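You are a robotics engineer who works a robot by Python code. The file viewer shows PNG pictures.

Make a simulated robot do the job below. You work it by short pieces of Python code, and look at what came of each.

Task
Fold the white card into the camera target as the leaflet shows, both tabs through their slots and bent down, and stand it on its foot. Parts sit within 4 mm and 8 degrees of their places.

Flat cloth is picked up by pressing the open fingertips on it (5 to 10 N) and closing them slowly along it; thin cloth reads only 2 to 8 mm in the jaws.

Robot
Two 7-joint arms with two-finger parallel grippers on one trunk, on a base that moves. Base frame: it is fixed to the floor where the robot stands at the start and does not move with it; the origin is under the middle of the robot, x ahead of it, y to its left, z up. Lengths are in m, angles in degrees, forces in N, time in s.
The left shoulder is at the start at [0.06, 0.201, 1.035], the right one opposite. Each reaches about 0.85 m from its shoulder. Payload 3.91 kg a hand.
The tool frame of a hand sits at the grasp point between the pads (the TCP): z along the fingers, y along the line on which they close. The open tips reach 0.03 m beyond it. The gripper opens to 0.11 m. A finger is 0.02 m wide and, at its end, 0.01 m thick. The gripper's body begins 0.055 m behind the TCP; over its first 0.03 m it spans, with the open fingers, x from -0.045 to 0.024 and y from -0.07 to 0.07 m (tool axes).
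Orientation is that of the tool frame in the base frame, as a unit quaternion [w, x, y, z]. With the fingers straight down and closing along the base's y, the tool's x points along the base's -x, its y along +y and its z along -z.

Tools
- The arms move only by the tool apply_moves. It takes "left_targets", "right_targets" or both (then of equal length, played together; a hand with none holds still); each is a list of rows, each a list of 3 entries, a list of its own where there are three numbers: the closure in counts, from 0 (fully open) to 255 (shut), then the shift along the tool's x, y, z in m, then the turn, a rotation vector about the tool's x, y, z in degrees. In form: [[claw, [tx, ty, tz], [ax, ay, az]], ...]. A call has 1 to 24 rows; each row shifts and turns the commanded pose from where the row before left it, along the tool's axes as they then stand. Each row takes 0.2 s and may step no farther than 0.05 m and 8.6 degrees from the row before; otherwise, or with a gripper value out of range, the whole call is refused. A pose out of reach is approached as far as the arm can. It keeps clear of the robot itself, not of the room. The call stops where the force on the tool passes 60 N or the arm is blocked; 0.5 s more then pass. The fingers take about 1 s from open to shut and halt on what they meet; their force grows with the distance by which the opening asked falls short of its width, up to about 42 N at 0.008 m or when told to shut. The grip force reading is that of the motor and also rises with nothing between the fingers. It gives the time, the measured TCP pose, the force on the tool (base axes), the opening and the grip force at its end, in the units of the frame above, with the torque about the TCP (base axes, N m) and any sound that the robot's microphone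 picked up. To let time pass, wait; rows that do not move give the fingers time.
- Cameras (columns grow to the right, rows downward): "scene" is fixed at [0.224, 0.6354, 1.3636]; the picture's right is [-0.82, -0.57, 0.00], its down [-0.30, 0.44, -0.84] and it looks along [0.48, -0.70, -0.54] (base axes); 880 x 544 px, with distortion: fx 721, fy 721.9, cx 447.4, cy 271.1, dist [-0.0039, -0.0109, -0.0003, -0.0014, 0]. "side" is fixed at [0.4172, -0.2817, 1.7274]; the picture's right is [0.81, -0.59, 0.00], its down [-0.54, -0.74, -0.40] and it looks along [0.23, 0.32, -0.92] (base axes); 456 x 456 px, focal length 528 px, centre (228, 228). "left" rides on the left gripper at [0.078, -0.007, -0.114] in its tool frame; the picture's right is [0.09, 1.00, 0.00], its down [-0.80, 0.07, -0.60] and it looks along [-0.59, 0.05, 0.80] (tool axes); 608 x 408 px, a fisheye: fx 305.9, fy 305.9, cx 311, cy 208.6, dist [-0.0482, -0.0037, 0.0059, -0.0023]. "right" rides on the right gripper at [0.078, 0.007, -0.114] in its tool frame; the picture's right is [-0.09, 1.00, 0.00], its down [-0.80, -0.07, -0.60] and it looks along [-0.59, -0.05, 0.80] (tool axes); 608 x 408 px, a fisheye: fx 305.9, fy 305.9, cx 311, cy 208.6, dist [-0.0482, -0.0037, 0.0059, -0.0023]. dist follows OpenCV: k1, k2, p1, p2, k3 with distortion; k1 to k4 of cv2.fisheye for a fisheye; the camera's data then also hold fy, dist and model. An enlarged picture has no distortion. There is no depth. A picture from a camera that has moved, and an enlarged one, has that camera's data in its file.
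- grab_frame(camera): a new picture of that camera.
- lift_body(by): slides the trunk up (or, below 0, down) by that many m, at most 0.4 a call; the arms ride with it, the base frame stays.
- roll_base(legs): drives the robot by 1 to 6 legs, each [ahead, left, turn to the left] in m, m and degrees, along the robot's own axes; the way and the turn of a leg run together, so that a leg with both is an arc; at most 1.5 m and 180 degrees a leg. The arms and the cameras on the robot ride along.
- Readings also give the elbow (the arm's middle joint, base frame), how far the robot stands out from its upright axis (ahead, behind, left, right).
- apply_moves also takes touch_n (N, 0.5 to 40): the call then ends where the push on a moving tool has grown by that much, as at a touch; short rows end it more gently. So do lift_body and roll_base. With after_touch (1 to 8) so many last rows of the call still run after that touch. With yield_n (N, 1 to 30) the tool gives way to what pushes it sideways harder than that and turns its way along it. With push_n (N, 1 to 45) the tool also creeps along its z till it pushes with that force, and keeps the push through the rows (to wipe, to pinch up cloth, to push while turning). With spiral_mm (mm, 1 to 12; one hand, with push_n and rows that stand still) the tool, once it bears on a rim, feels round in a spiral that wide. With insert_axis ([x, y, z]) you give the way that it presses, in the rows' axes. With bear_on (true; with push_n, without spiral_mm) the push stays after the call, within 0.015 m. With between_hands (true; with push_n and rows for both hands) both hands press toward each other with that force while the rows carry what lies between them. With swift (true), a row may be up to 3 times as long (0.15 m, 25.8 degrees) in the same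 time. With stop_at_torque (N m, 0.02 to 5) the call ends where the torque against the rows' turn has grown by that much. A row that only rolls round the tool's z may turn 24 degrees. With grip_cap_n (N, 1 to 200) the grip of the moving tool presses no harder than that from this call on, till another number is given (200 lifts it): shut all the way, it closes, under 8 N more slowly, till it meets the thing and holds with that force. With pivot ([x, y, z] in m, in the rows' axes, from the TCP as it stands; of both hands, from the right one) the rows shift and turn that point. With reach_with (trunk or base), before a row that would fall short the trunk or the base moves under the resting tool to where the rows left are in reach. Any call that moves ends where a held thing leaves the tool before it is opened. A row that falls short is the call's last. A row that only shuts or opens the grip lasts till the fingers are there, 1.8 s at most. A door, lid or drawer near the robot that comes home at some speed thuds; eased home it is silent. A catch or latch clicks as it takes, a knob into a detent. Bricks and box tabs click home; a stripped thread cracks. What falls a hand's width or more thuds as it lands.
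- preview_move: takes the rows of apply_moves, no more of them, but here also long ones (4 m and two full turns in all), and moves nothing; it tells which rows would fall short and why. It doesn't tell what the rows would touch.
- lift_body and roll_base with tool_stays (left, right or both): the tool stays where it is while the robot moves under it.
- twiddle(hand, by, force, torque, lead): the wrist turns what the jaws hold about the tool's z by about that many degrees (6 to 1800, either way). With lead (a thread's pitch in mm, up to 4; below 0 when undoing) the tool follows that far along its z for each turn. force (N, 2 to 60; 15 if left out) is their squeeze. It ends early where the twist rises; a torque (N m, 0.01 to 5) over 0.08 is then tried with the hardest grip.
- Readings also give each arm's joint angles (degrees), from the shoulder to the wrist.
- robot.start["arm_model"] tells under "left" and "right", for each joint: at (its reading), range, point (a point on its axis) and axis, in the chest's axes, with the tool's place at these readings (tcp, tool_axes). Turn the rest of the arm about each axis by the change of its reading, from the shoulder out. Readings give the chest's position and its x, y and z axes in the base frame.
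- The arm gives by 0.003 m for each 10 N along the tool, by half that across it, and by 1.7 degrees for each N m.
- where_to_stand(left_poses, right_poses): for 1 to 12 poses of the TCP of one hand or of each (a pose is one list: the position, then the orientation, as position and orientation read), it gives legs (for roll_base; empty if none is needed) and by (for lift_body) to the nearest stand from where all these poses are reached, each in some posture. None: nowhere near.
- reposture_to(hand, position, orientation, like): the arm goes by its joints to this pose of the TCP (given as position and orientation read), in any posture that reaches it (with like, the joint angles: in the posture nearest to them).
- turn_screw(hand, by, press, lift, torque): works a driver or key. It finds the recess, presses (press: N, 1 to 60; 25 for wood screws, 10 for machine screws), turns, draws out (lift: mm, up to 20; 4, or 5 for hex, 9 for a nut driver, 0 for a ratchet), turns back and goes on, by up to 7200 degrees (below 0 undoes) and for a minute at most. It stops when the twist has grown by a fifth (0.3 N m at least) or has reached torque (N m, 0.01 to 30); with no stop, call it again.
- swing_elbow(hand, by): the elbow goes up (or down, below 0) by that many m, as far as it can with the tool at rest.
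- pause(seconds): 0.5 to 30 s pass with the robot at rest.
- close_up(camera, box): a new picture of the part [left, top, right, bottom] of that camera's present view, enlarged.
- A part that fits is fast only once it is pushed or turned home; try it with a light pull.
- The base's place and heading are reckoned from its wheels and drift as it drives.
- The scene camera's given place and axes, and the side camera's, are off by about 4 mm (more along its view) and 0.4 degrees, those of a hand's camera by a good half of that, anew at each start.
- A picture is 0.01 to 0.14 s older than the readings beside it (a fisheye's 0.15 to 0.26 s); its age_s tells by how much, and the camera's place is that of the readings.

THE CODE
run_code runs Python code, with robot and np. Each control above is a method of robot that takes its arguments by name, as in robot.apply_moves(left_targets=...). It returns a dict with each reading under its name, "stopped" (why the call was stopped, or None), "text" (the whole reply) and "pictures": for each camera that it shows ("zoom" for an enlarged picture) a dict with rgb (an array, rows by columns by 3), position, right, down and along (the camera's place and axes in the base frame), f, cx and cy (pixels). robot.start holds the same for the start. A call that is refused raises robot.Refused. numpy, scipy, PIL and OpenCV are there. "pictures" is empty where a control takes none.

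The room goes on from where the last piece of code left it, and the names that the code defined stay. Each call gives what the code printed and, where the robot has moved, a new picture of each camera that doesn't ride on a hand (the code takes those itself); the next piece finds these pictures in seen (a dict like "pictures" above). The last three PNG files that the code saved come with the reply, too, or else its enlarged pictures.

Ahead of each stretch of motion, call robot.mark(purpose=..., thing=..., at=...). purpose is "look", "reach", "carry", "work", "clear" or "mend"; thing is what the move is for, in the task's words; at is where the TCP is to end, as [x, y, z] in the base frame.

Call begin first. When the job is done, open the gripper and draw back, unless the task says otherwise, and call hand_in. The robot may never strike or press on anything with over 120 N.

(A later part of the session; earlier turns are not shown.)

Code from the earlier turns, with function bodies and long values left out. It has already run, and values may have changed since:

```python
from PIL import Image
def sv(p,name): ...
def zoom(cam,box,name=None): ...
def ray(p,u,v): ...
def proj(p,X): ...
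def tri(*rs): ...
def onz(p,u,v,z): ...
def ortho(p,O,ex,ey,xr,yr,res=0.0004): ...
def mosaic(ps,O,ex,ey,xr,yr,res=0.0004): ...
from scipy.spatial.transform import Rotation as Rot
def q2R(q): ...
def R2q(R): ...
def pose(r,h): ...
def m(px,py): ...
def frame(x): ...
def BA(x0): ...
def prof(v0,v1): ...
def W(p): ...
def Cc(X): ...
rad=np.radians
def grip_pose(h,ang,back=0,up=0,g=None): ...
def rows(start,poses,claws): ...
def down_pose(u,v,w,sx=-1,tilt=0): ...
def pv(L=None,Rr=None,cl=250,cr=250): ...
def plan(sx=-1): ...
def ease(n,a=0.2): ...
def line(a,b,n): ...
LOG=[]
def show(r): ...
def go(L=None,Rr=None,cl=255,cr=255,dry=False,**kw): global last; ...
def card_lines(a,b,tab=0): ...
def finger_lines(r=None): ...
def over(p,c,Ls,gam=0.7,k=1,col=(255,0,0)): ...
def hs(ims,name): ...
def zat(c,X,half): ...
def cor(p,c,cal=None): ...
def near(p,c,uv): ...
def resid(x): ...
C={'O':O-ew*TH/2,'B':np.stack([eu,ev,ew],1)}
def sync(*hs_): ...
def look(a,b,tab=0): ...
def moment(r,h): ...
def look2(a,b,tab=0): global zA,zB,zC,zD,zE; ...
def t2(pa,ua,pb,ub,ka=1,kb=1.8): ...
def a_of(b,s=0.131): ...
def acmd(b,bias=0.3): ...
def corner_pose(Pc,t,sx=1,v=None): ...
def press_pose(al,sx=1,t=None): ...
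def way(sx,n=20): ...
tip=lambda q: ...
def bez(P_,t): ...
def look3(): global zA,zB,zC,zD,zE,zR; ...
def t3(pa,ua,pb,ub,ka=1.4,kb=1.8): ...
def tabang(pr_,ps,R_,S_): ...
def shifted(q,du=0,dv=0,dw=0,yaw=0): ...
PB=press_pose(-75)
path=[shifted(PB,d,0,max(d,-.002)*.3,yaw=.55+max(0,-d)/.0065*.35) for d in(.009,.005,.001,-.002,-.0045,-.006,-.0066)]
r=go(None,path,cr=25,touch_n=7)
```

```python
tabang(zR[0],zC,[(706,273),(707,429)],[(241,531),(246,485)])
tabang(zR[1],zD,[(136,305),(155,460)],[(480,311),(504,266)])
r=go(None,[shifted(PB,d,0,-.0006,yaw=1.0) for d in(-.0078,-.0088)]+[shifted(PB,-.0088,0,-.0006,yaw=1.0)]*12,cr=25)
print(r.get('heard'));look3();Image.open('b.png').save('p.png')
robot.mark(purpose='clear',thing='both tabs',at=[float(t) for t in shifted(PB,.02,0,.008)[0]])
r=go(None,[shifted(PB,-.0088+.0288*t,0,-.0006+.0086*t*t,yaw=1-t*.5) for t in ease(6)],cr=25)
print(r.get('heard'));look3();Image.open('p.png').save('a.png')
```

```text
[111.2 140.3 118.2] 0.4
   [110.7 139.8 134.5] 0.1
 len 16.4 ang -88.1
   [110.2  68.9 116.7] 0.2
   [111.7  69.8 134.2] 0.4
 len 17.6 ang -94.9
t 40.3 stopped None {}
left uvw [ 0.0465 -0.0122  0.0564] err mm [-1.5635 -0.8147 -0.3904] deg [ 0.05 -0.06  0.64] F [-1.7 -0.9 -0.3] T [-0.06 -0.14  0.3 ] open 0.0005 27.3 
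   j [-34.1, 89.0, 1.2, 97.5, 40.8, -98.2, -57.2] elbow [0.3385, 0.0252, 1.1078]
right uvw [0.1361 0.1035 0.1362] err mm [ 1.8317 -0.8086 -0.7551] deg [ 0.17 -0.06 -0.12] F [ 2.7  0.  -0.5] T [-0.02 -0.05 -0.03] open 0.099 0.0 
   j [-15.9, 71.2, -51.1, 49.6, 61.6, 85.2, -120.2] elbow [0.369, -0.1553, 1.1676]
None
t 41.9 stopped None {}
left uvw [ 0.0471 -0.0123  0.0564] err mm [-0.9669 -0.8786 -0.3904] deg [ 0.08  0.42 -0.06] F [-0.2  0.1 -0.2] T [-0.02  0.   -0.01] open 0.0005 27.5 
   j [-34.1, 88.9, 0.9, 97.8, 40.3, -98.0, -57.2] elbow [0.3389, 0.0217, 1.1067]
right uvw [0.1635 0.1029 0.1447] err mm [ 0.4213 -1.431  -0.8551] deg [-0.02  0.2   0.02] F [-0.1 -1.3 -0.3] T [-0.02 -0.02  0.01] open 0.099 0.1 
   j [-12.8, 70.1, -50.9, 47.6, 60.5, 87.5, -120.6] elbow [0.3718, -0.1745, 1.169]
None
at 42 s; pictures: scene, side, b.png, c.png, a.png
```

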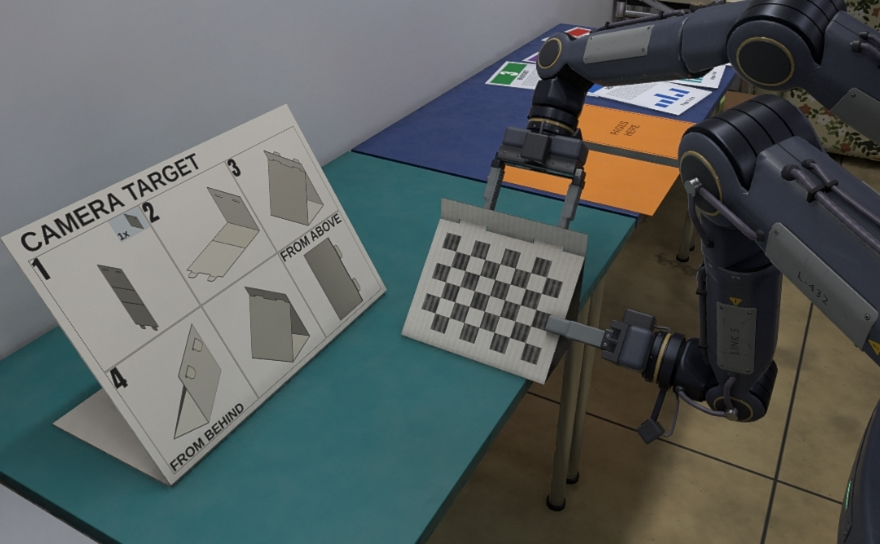

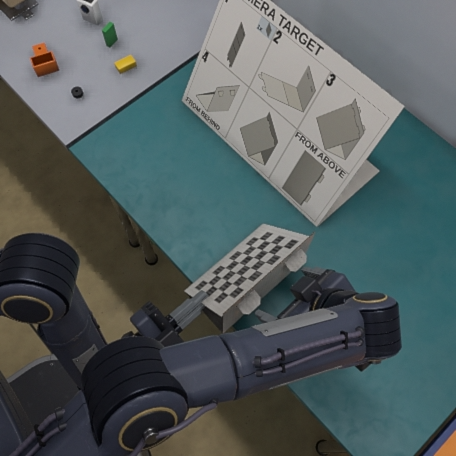

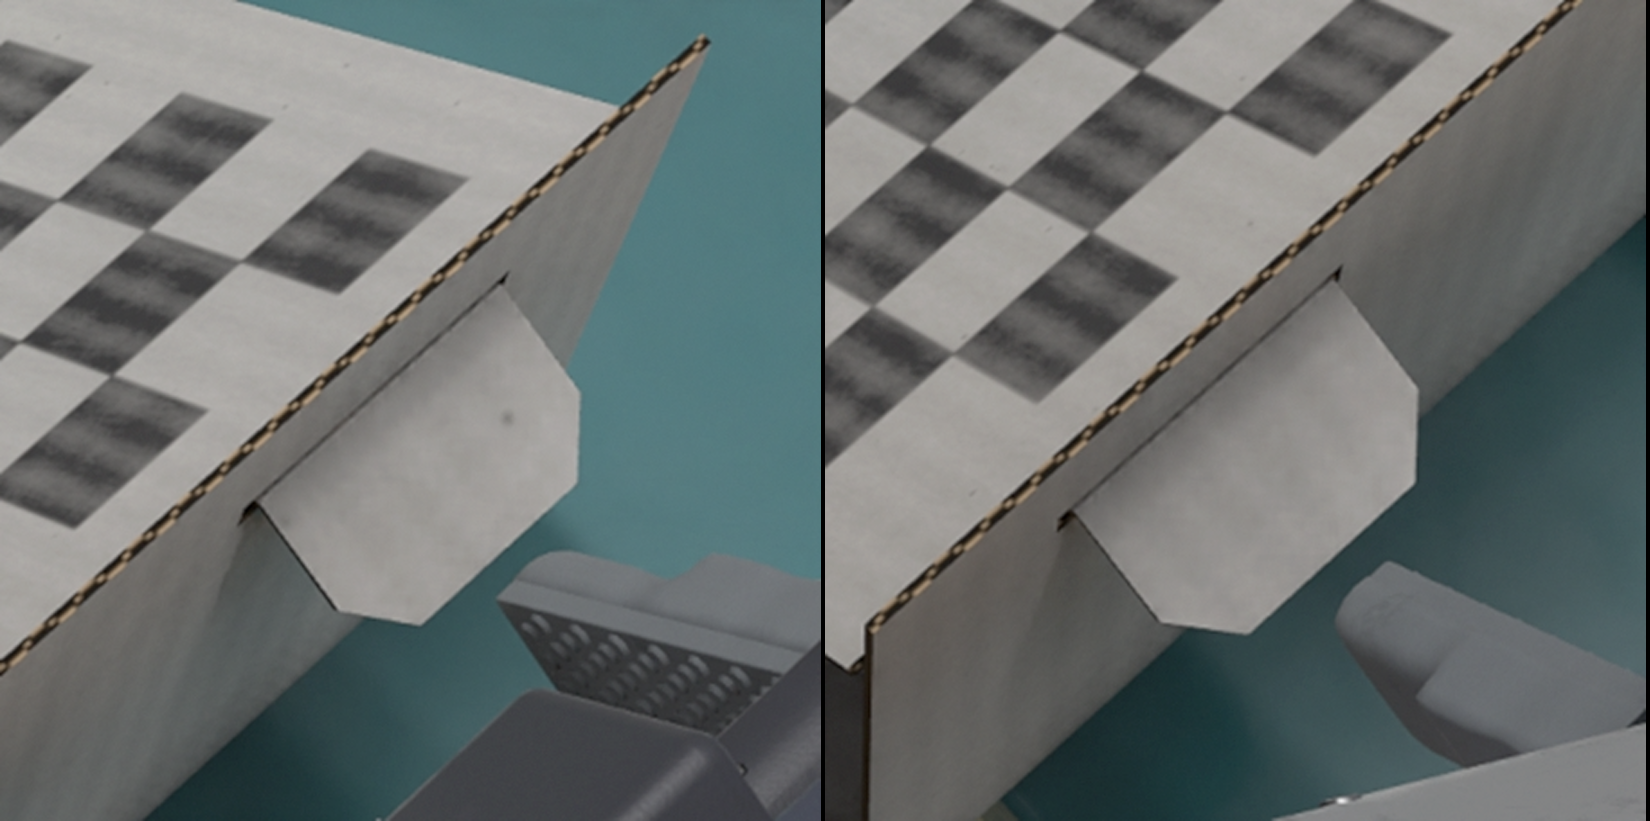

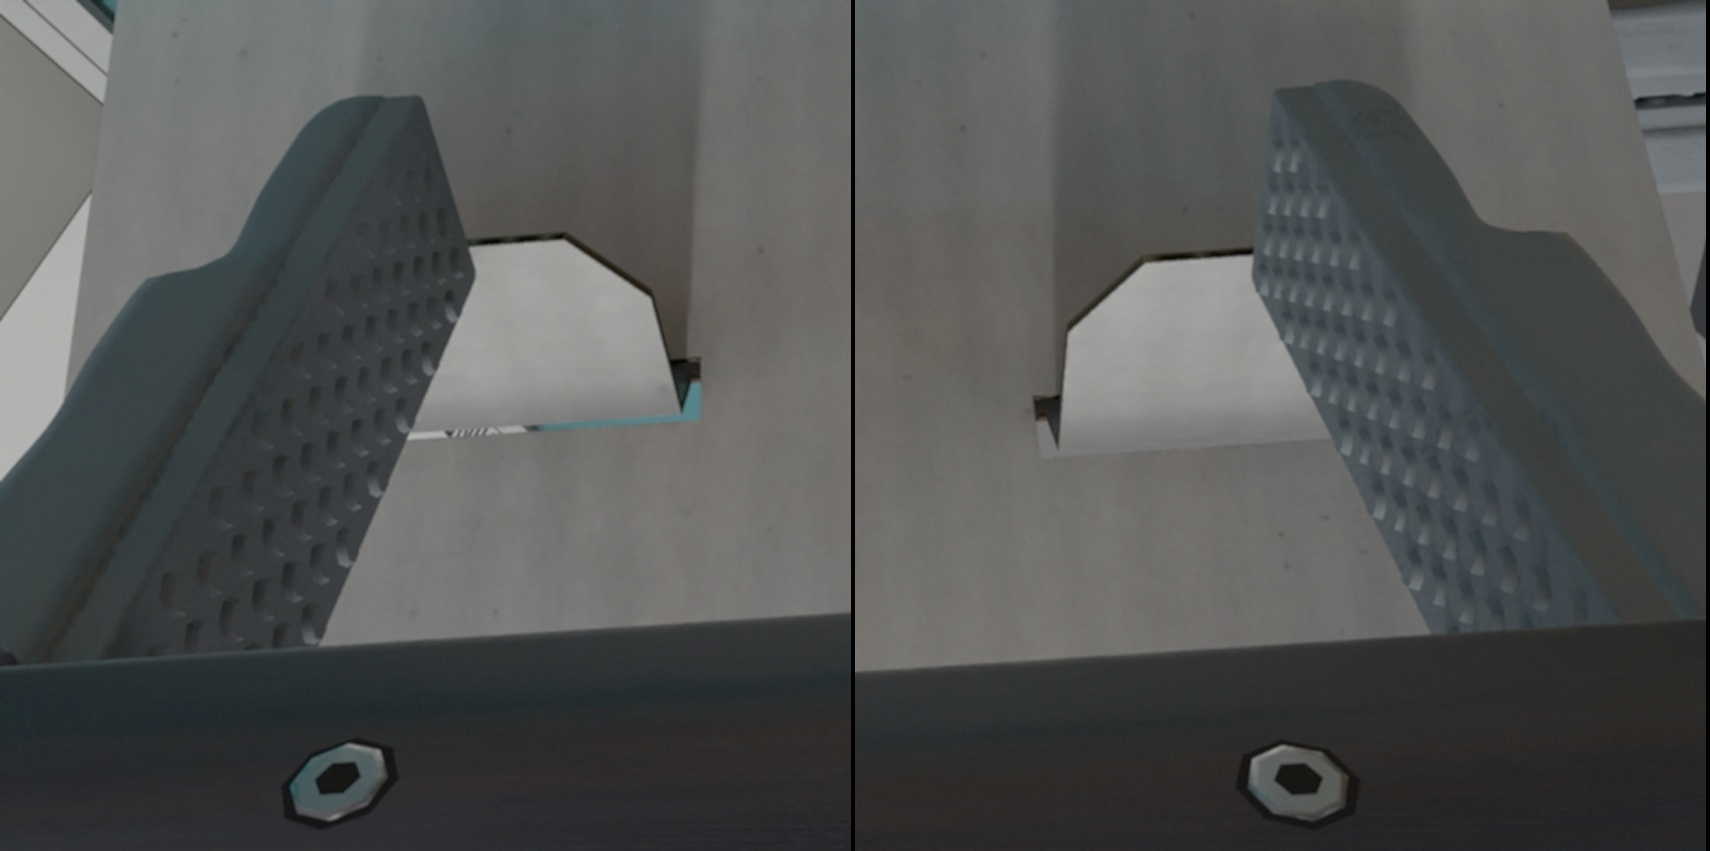

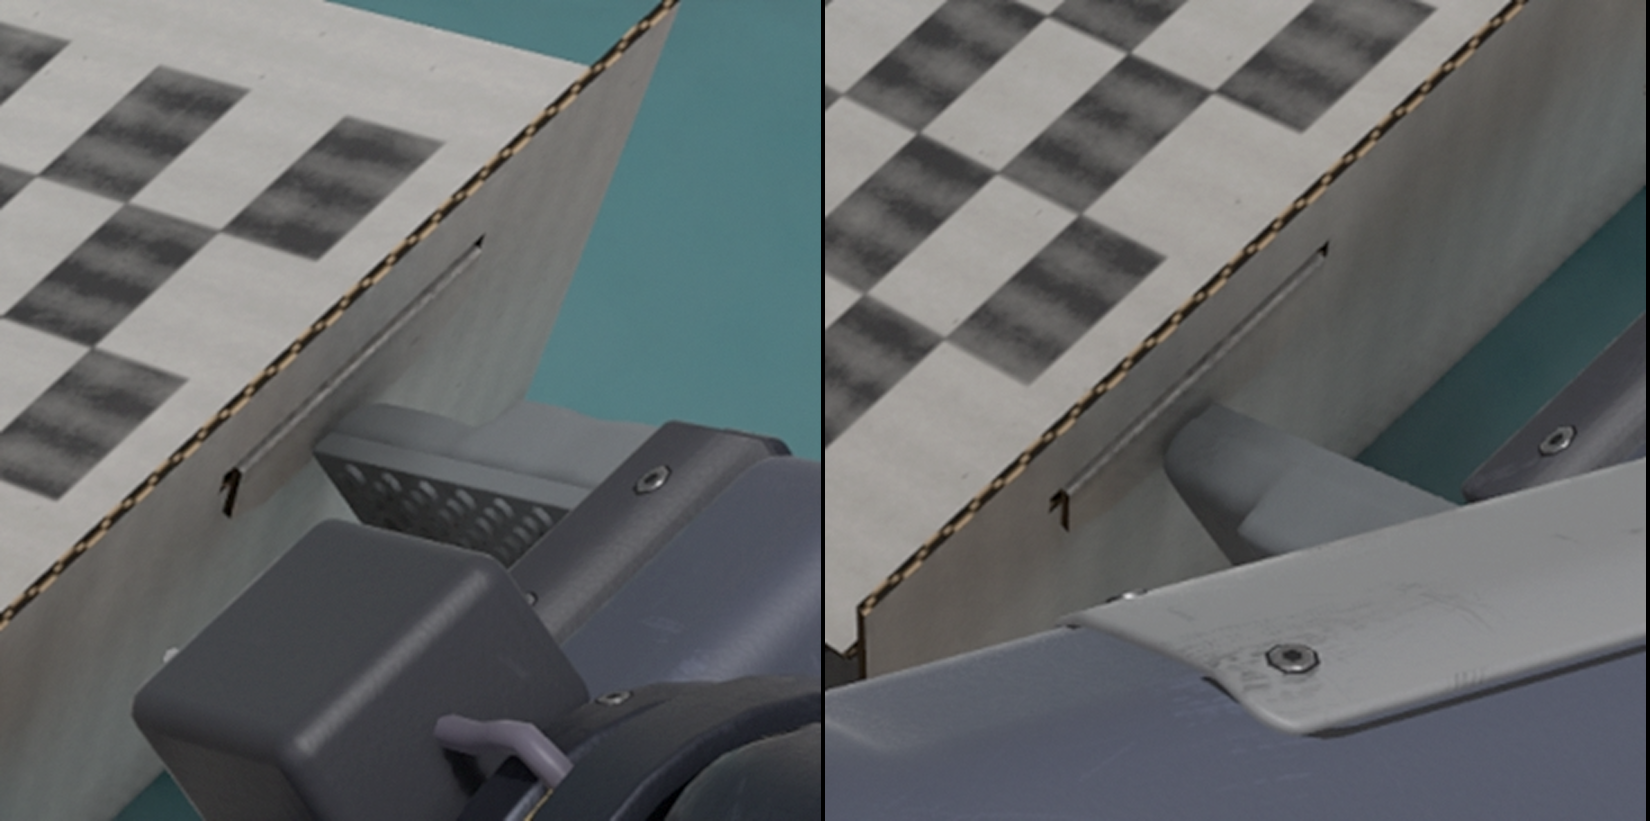

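```python
tabang(zR[0],zC,[(565,239),(651,297),(682,414)],[(419,626),(338,610),(259,502)])
tabang(zR[1],zD,[(290,262),(214,333),(204,450)],[(590,483),(593,389),(513,280)])
print([ (l['t'],l.get('heard')) for l in LOG])
z=zoom('left',[130,0,360,240]);Image.fromarray(z['rgb']).point(lambda v:int(255*(v/255)**0.5)).resize((1216,1216),Image.BICUBIC).save('a.png')
zoom('scene',[380,180,620,400],'b.png')
```

```text
[134.2 146.1 121.7] 0.5
   [127.2 139.2 125.7] 0.6
   [113.  139.1 133.9] 0.6
 len 24.4 ang -29.9
 len 16.3 ang -30.1
   [134.8  61.9 122.3] 0.8
   [127.7  68.8 126.3] 0.8
   [113.7  69.  134.2] 0.9
 len 24.2 ang -29.4
 len 16.0 ang -29.3
[(5.6, None), (7.7, None), (8.9, None), (11.7, None), (15.3, None), (20.4, None), (22.4, None), (24.5, 'click, click'), (25.2, None), (30.4, None), (34.0, None), (35.7, None), (37.3, None), (40.3, None), (41.9, None)]
at 42 s; pictures: a.png, b.png
```

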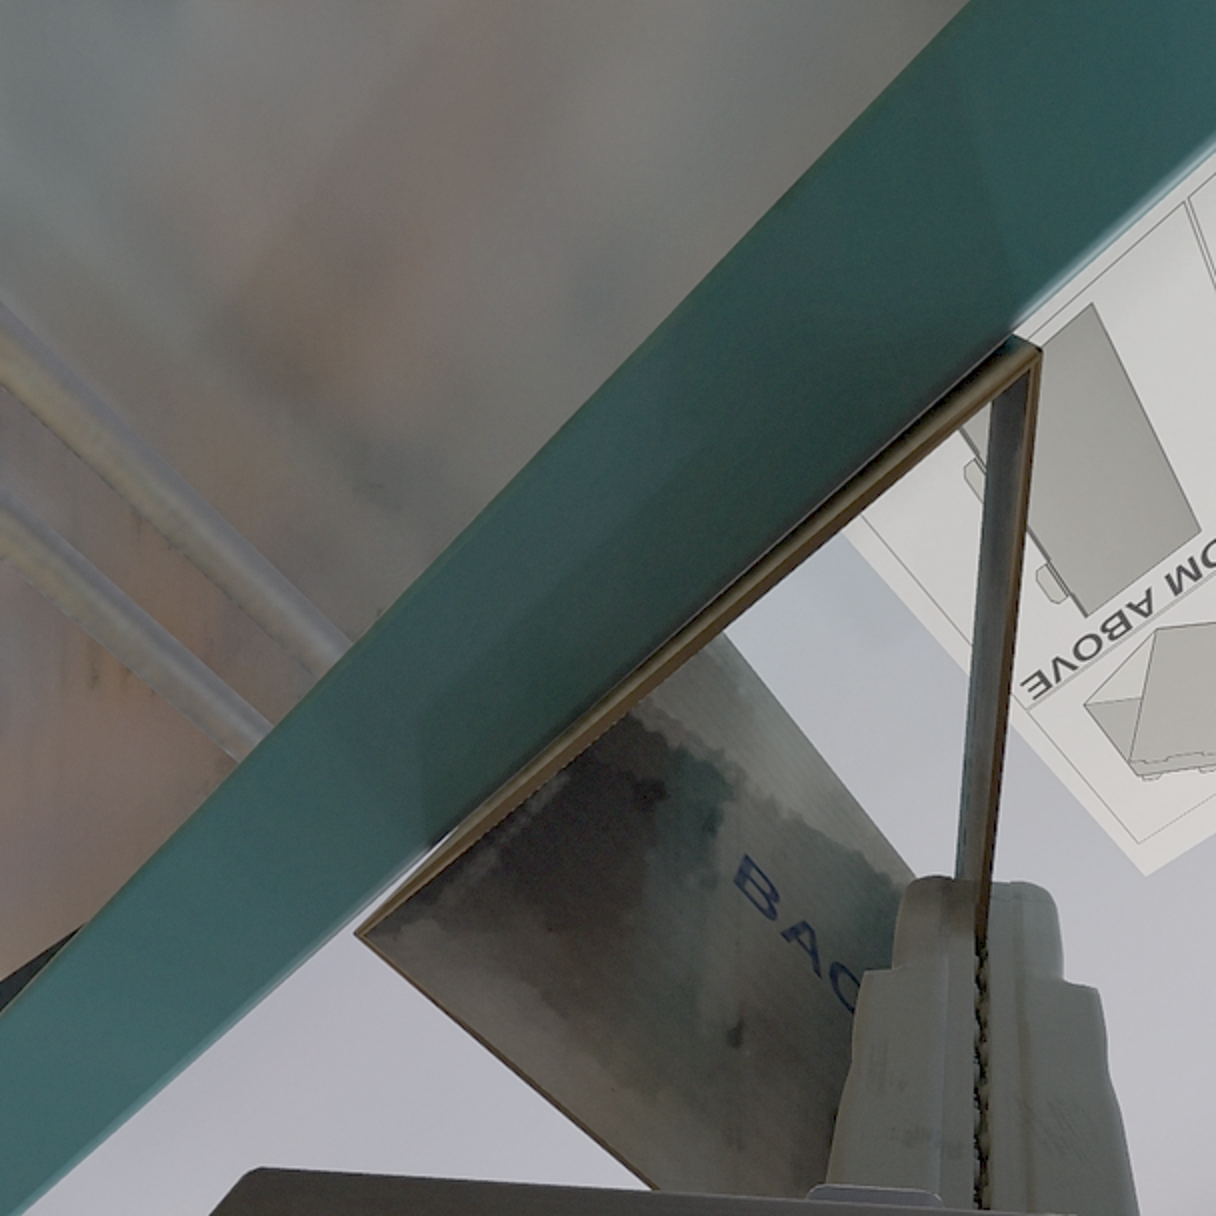

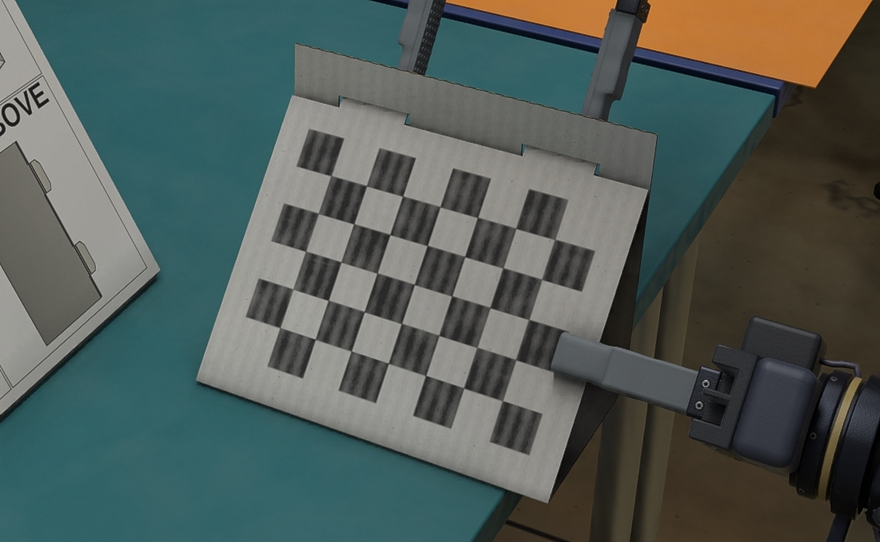

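```python
path=[shifted(PB,-.0078+.0278*(1-t),0,-.0006+.0086*(1-t)**1.2,yaw=.5+t*.4) for t in ease(8)]
robot.mark(purpose='work',thing='both tabs: hold them flat to set the creases',at=[float(t) for t in path[-1][0]])
r=go(None,path,cr=25)
for s in(2,4,6):
    r=robot.pause(seconds=s);last=r
    print(r['t'],[(np.round(C['B'].T@r[h+'_ft_force'],2),np.round(C['B'].T@r[h+'_ft_torque'],3)) for h in('left','right')])
print(r['text']);look3()
```

```text
code36:2: RuntimeWarning: invalid value encountered in scalar power
  path=[shifted(PB,-.0078+.0278*(1-t),0,-.0006+.0086*(1-t)**1.2,yaw=.5+t*.4) for t in ease(8)]
Traceback (most recent call last):
  File "code36", line 4, in <module>
    r=go(None,path,cr=25)
  File "code13", line 19, in go
    t=robot.preview_move(**k)['text']
      ~~~~~~~~~~~~~~~~~~^^^^^
Refused: NaN is not a number from -1.5 to 1.5
at 42 s; pictures: none, as the robot has not moved
```

```python
path=[shifted(PB,-.0078+.0278*(1-t),0,-.0006+.0086*abs(1-t)**1.2,yaw=.5+t*.4) for t in ease(8)]
robot.mark(purpose='work',thing='both tabs: hold them flat to set the creases',at=[float(t) for t in path[-1][0]])
r=go(None,path,cr=25)
for s in(2,4,6):
    r=robot.pause(seconds=s);last=r
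    print(r['t'],[(np.round(C['B'].T@r[h+'_ft_force'],2),np.round(C['B'].T@r[h+'_ft_torque'],3)) for h in('left','right')])
print(r['text']);look3()
```

```text
t 43.9 stopped None {}
left uvw [ 0.0466 -0.0122  0.0563] err mm [-1.4641 -0.8254 -0.4904] deg [0.06 0.2  0.38] F [-1.9 -0.2 -0.5] T [-0.03 -0.14  0.29] open 0.0005 27.3 
   j [-34.1, 89.0, 1.1, 97.6, 40.7, -98.1, -57.2] elbow [0.3405, 0.0265, 1.1082]
right uvw [0.1369 0.1037 0.1382] err mm [ 1.6591 -0.5955  1.2449] deg [0.02 0.15 0.04] F [ 3.5  0.9 -0.2] T [ 0.06 -0.04 -0.04] open 0.099 0.1 
   j [-15.9, 71.4, -51.7, 49.3, 62.2, 85.7, -120.2] elbow [0.3682, -0.1578, 1.1675]
46.0 [(array([-2.35, -0.35, -0.2 ]), array([-0.023, -0.118,  0.26 ])), (array([ 2.15,  0.37, -0.1 ]), array([ 0.037, -0.034, -0.04 ]))]
50.0 [(array([-1.7 ,  0.08, -1.2 ]), array([-0.002, -0.11 ,  0.26 ])), (array([2.46, 0.44, 0.1 ]), array([ 0.007, -0.031, -0.02 ]))]
56.0 [(array([-2.41,  0.06, -0.1 ]), array([-0.024, -0.128,  0.26 ])), (array([ 1.92,  1.  , -0.2 ]), array([ 0.008, -0.021, -0.04 ]))]
t: 56.0
left_position: [0.5129, -0.043, 0.8076]
left_orientation: [0.648, 0.208, 0.676, 0.284]
left_ft_force: [-0.2, 2.4, -0.1]
left_mean force: [-0.24, 1.97, -0.16]
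left_ft_torque: [-0.13, 0.01, 0.26]
left_opening: 0.0005
left_grip_force: 27.6
left_joint angles: [-34.1, 89.0, 1.1, 97.5, 40.7, -98.2, -57.2]
left_elbow: [0.341, 0.0251, 1.1023]
right_position: [0.6377, -0.1202, 0.8895]
right_orientation: [-0.2, 0.714, -0.631, -0.226]
right_ft_force: [1.2, -1.8, -0.2]
right_mean force: [0.2, -1.99, -0.05]
right_ft_torque: [-0.02, -0.01, -0.04]
right_opening: 0.099
right_grip_force: 0.1
right_joint angles: [-15.9, 71.4, -51.6, 49.3, 62.2, 85.7, -120.2]
right_elbow: [0.3686, -0.1545, 1.1693]
trunk travel left (down, up): [-0.479, 0.111]
robot x, y, heading: [0.0015, 0.0019, 0.1]
stands out: [0.707, 0.287, 0.297, 0.298]
chest position: [0.0028, -0.0012, 1.0344]
chest axes: [[1.0, 0.0, -0.0027], [0.0, 1.0, 0.0007], [0.0027, -0.0007, 1.0]]
at 56 s; pictures: scene, side, a.png, b.png, c.png
```

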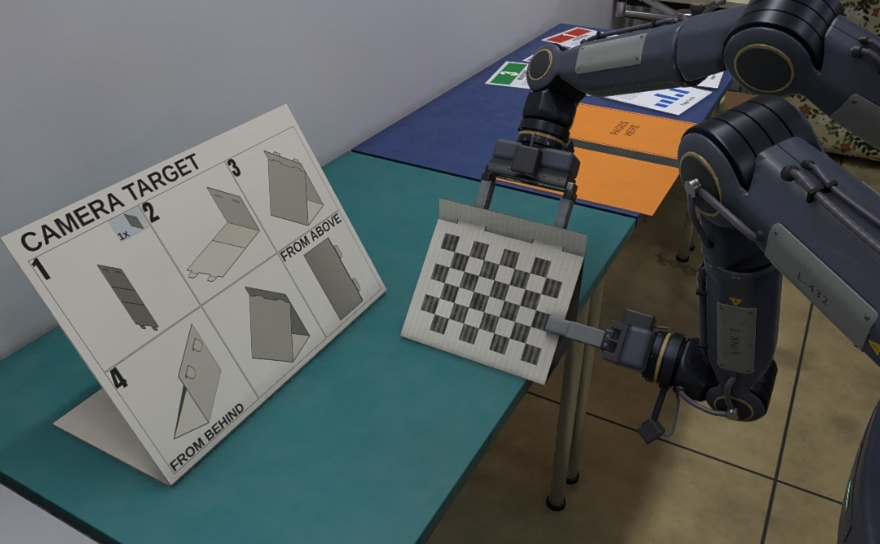

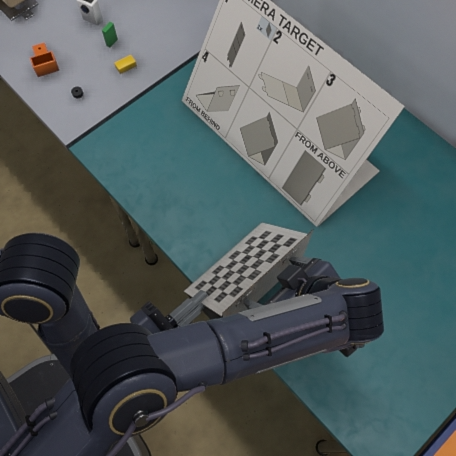

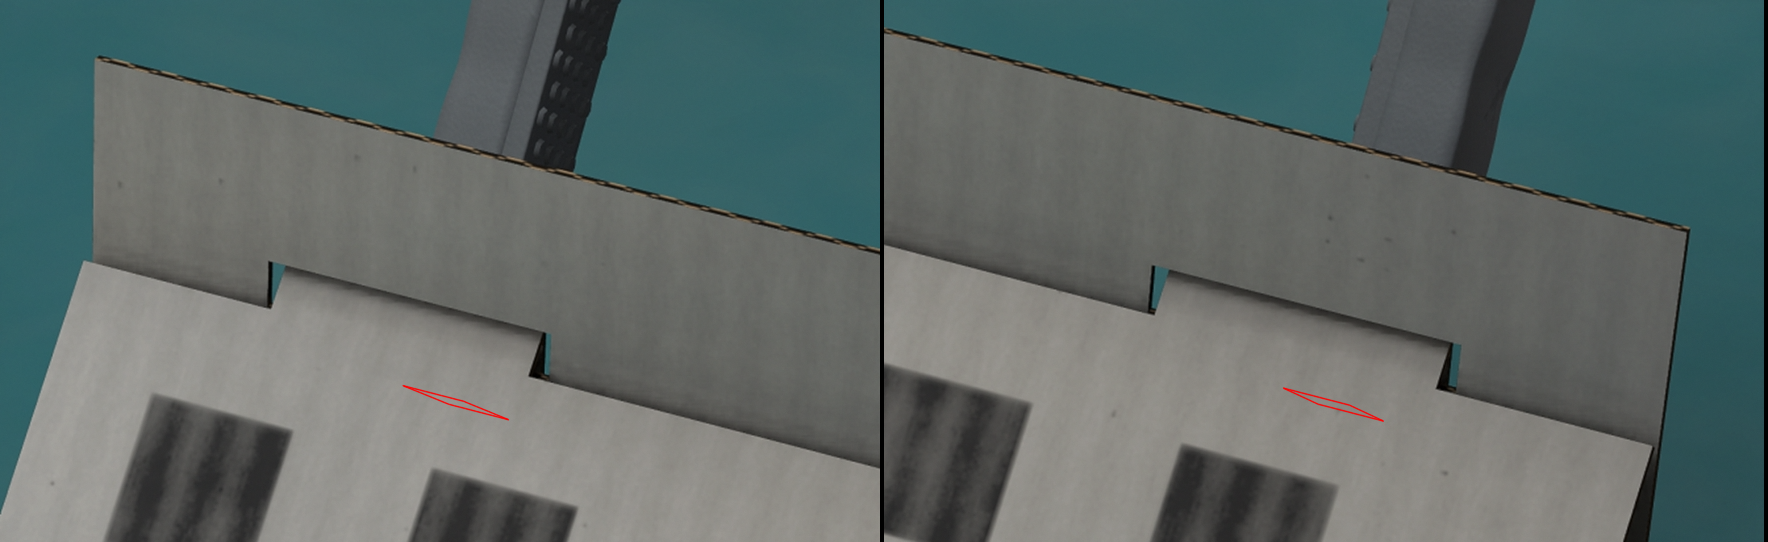

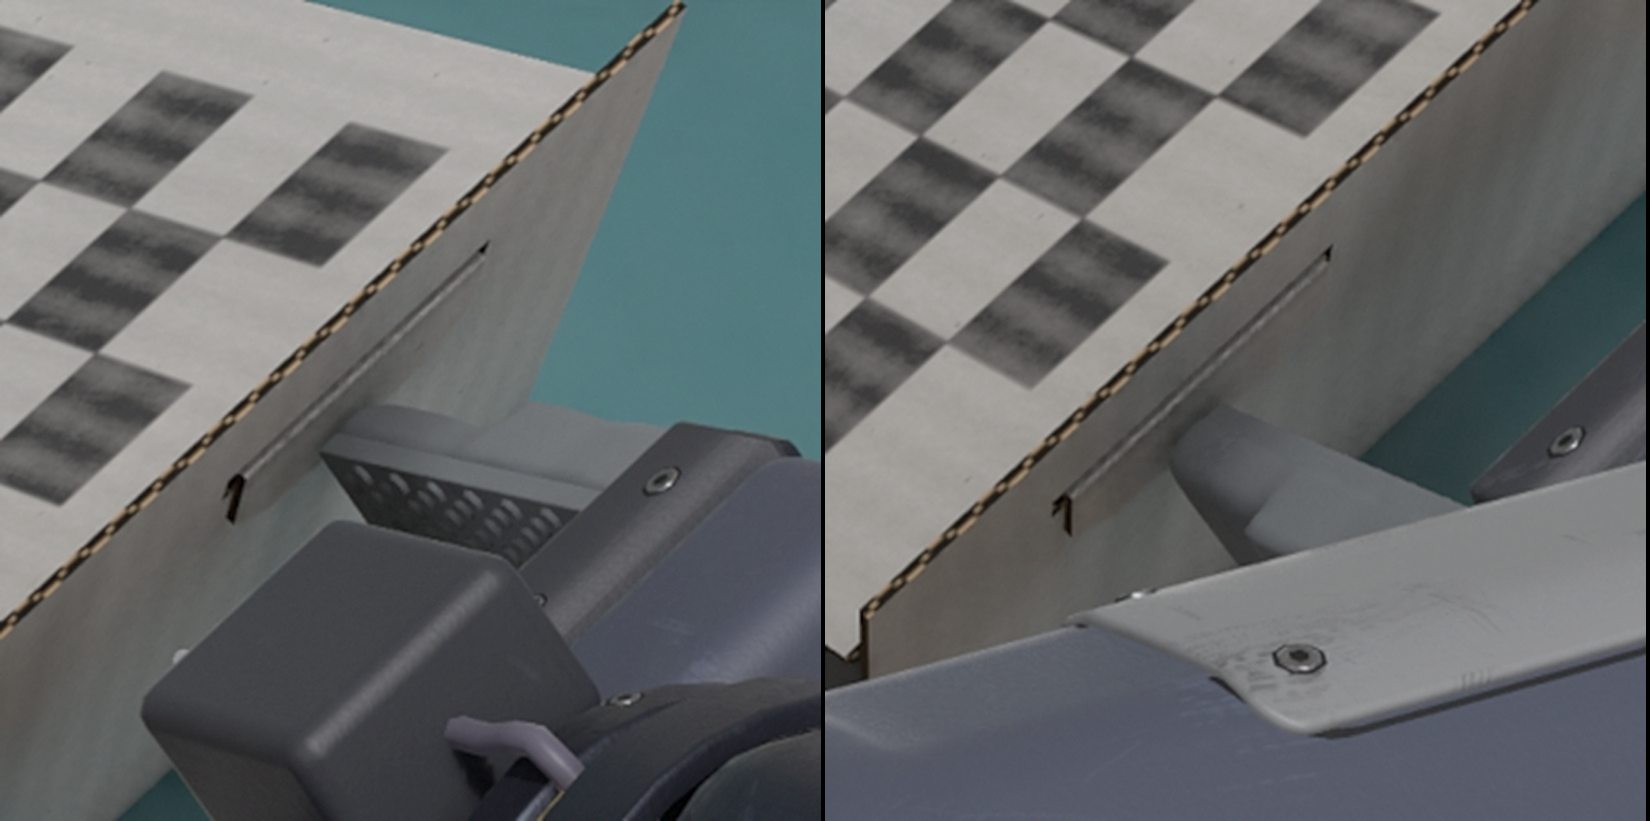

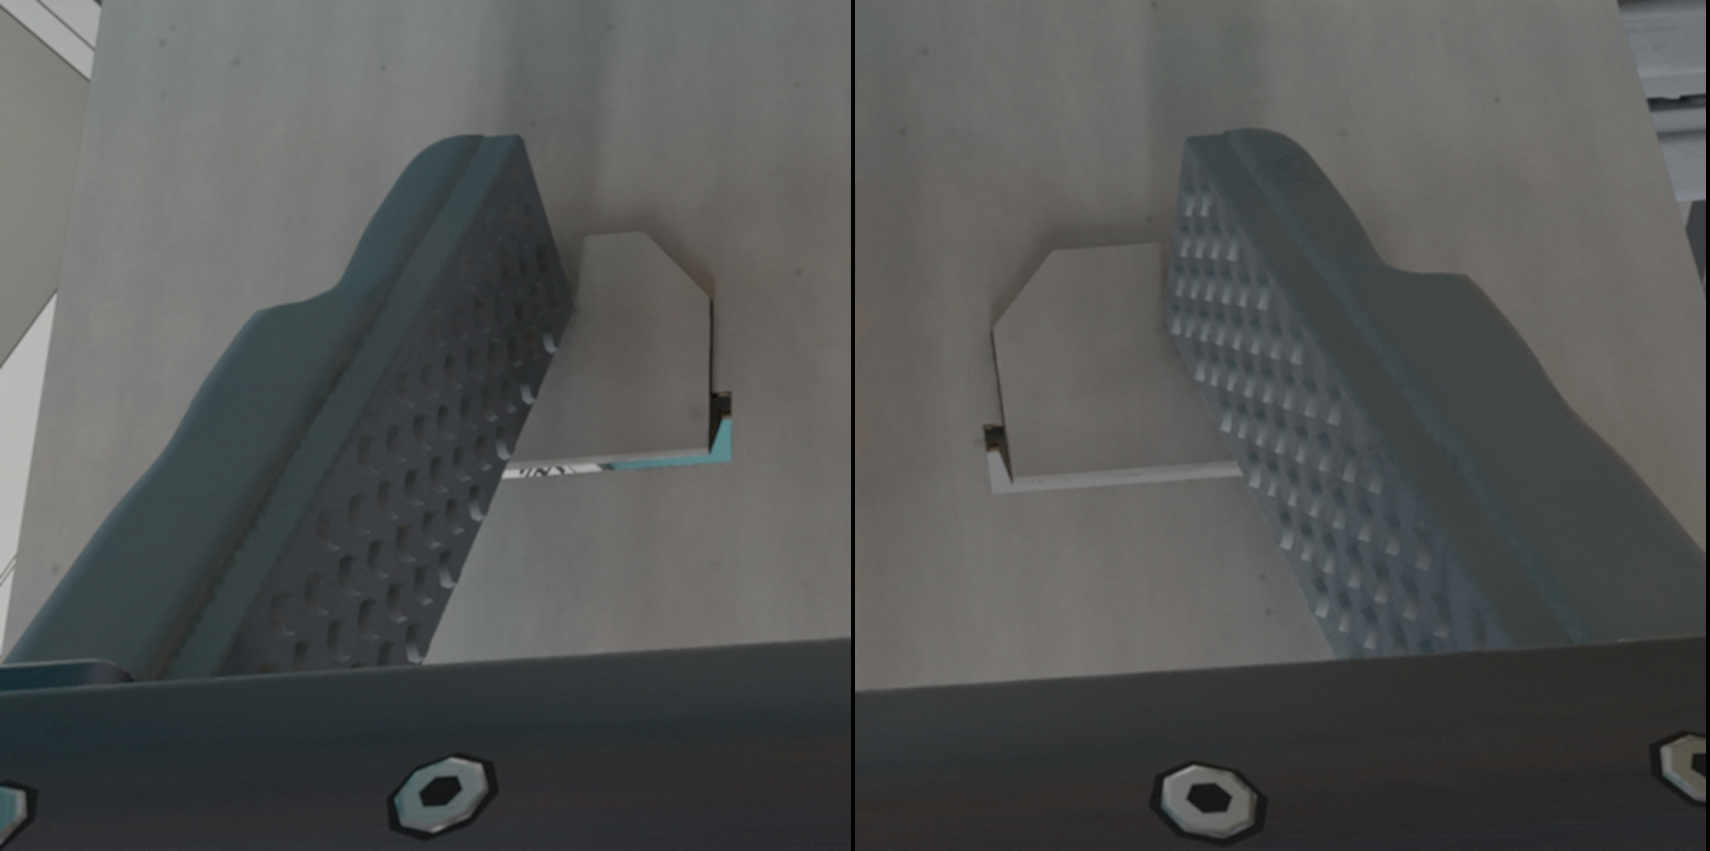

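```python
robot.mark(purpose='clear',thing='both tabs',at=[float(t) for t in shifted(PB,.02,0,.008)[0]])
r=go(None,[shifted(PB,-.0078+.0278*t,0,-.0006+.0086*t*t,yaw=.9-t*.4) for t in ease(7)],cr=25)
print(r.get('heard'));look3()
```

```text
t 57.6 stopped None {}
left uvw [ 0.0472 -0.0123  0.0564] err mm [-0.8675 -0.8893 -0.3904] deg [ 0.08  0.42 -0.06] F [-1.3  0.2  0.6] T [-0.05  0.04 -0.04] open 0.0005 27.9 
   j [-34.1, 89.0, 0.9, 97.8, 40.3, -98.0, -57.2] elbow [0.341, 0.0251, 1.1023]
right uvw [0.1637 0.1034 0.1438] err mm [ 0.6841 -0.8557 -1.7551] deg [ 0.19 -0.14  0.21] F [-0.5 -0.8  0.9] T [ 0.01 -0.01  0.  ] open 0.099 0.2 
   j [-13.4, 70.2, -51.7, 47.9, 60.9, 87.4, -120.8] elbow [0.3678, -0.174, 1.1673]
None
at 58 s; pictures: scene, side, a.png, b.png, c.png
```

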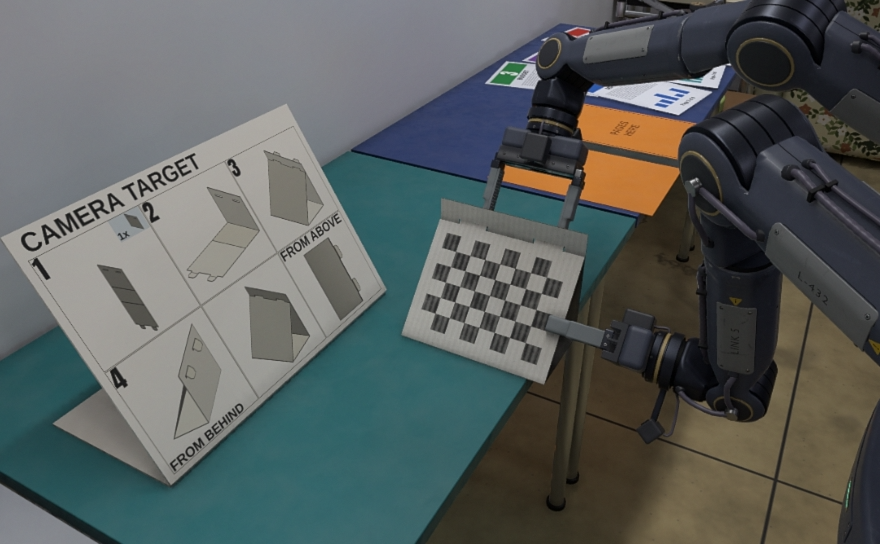

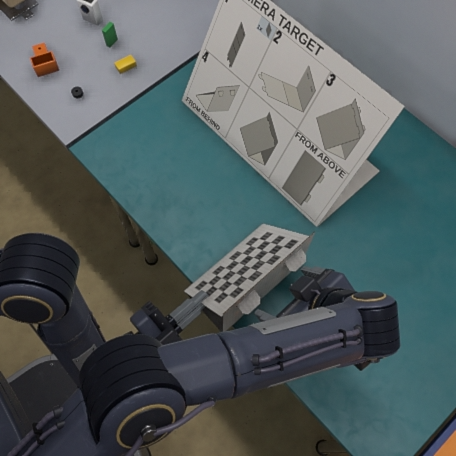

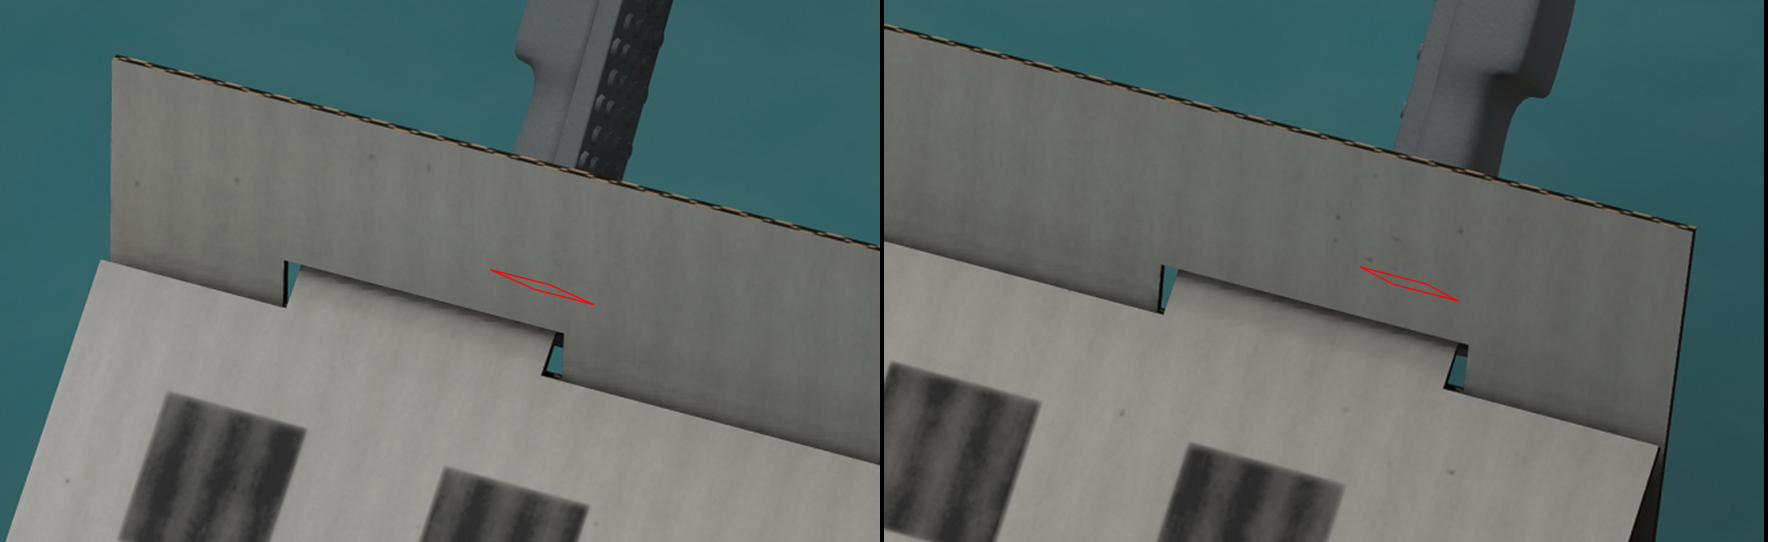

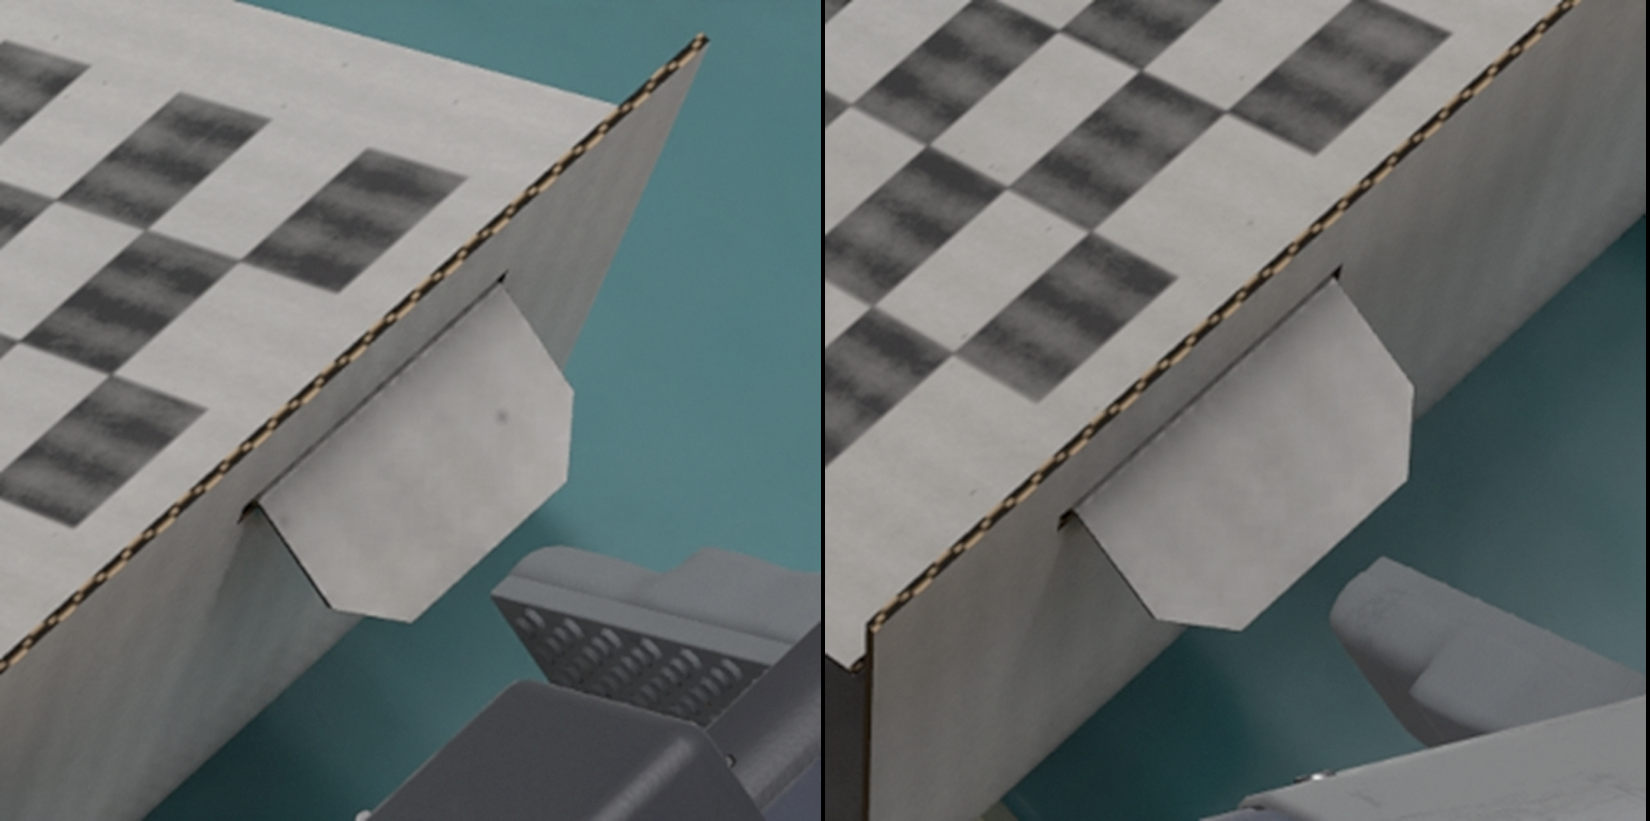

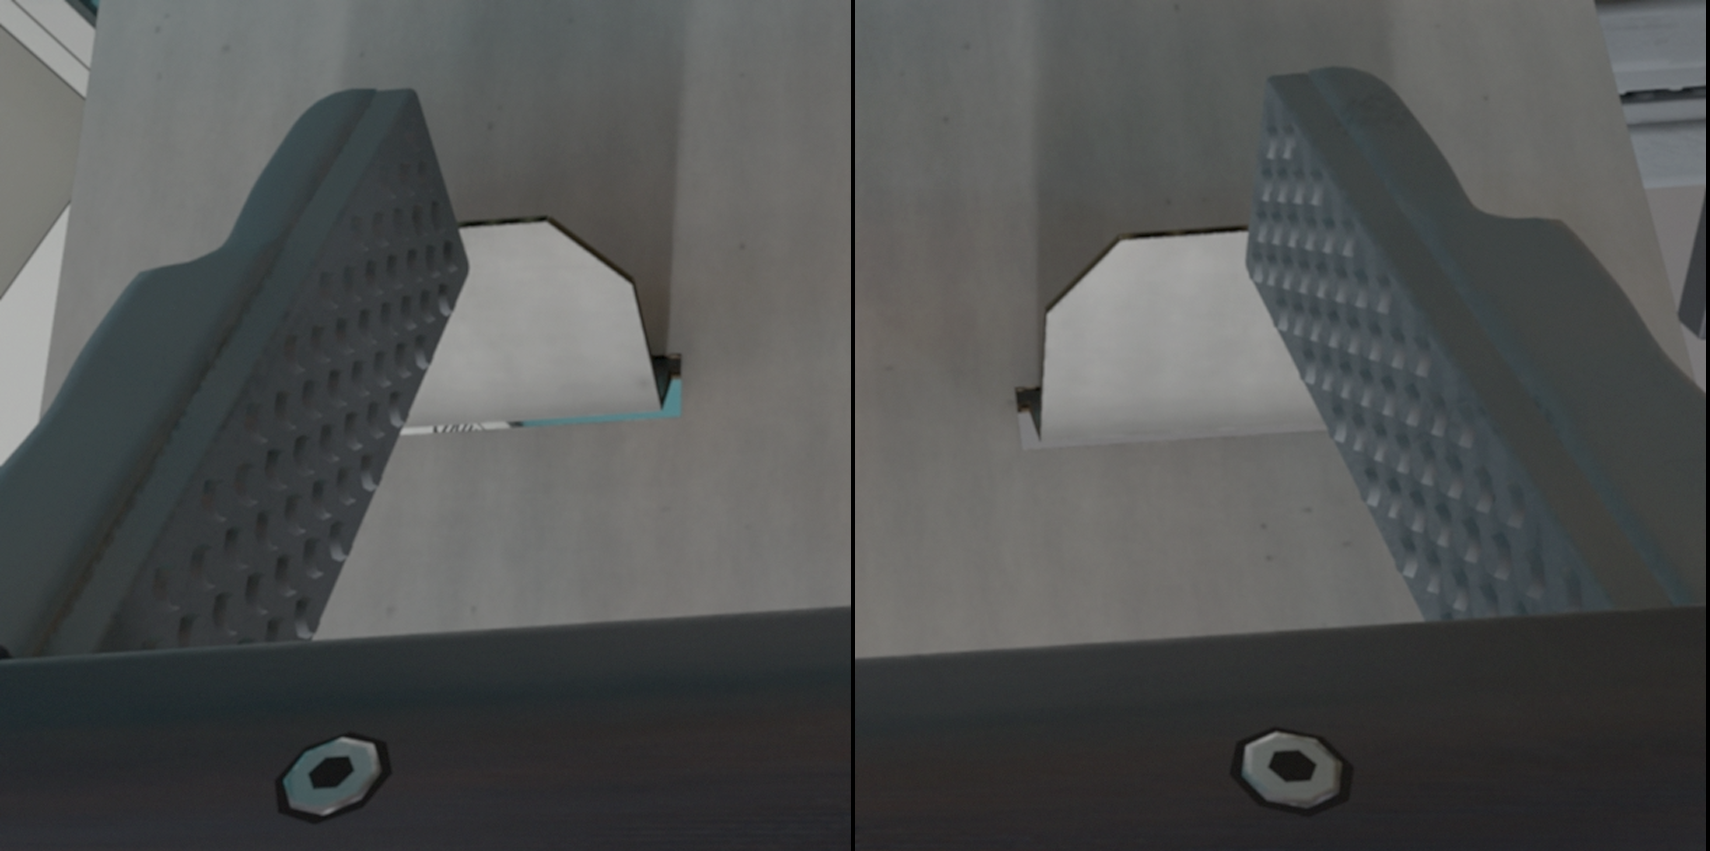

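```python
tabang(zR[0],zC,[(548,221),(632,283),(661,409)],[(411,622),(332,608),(259,502)])
tabang(zR[1],zD,[(266,240),(192,314),(186,441)],[(582,479),(589,386),(513,280)])
r=robot.grab_frame(camera='side');print(r['text'],r.get('t'))
look3()
```

```text
[132.8 147.6 118.5] 0.2
   [126.1 140.6 123. ] 0.3
   [112.8 140.5 132.5] 0.3
 len 24.4 ang -35.0
 len 16.3 ang -35.5
   [133.   62.9 118.6] 0.2
   [126.4  70.  123.3] 0.2
   [113.2  70.  132.7] 0.2
 len 24.3 ang -35.4
 len 16.2 ang -35.3
taken None
at 58 s; pictures: a.png, b.png, c.png
```

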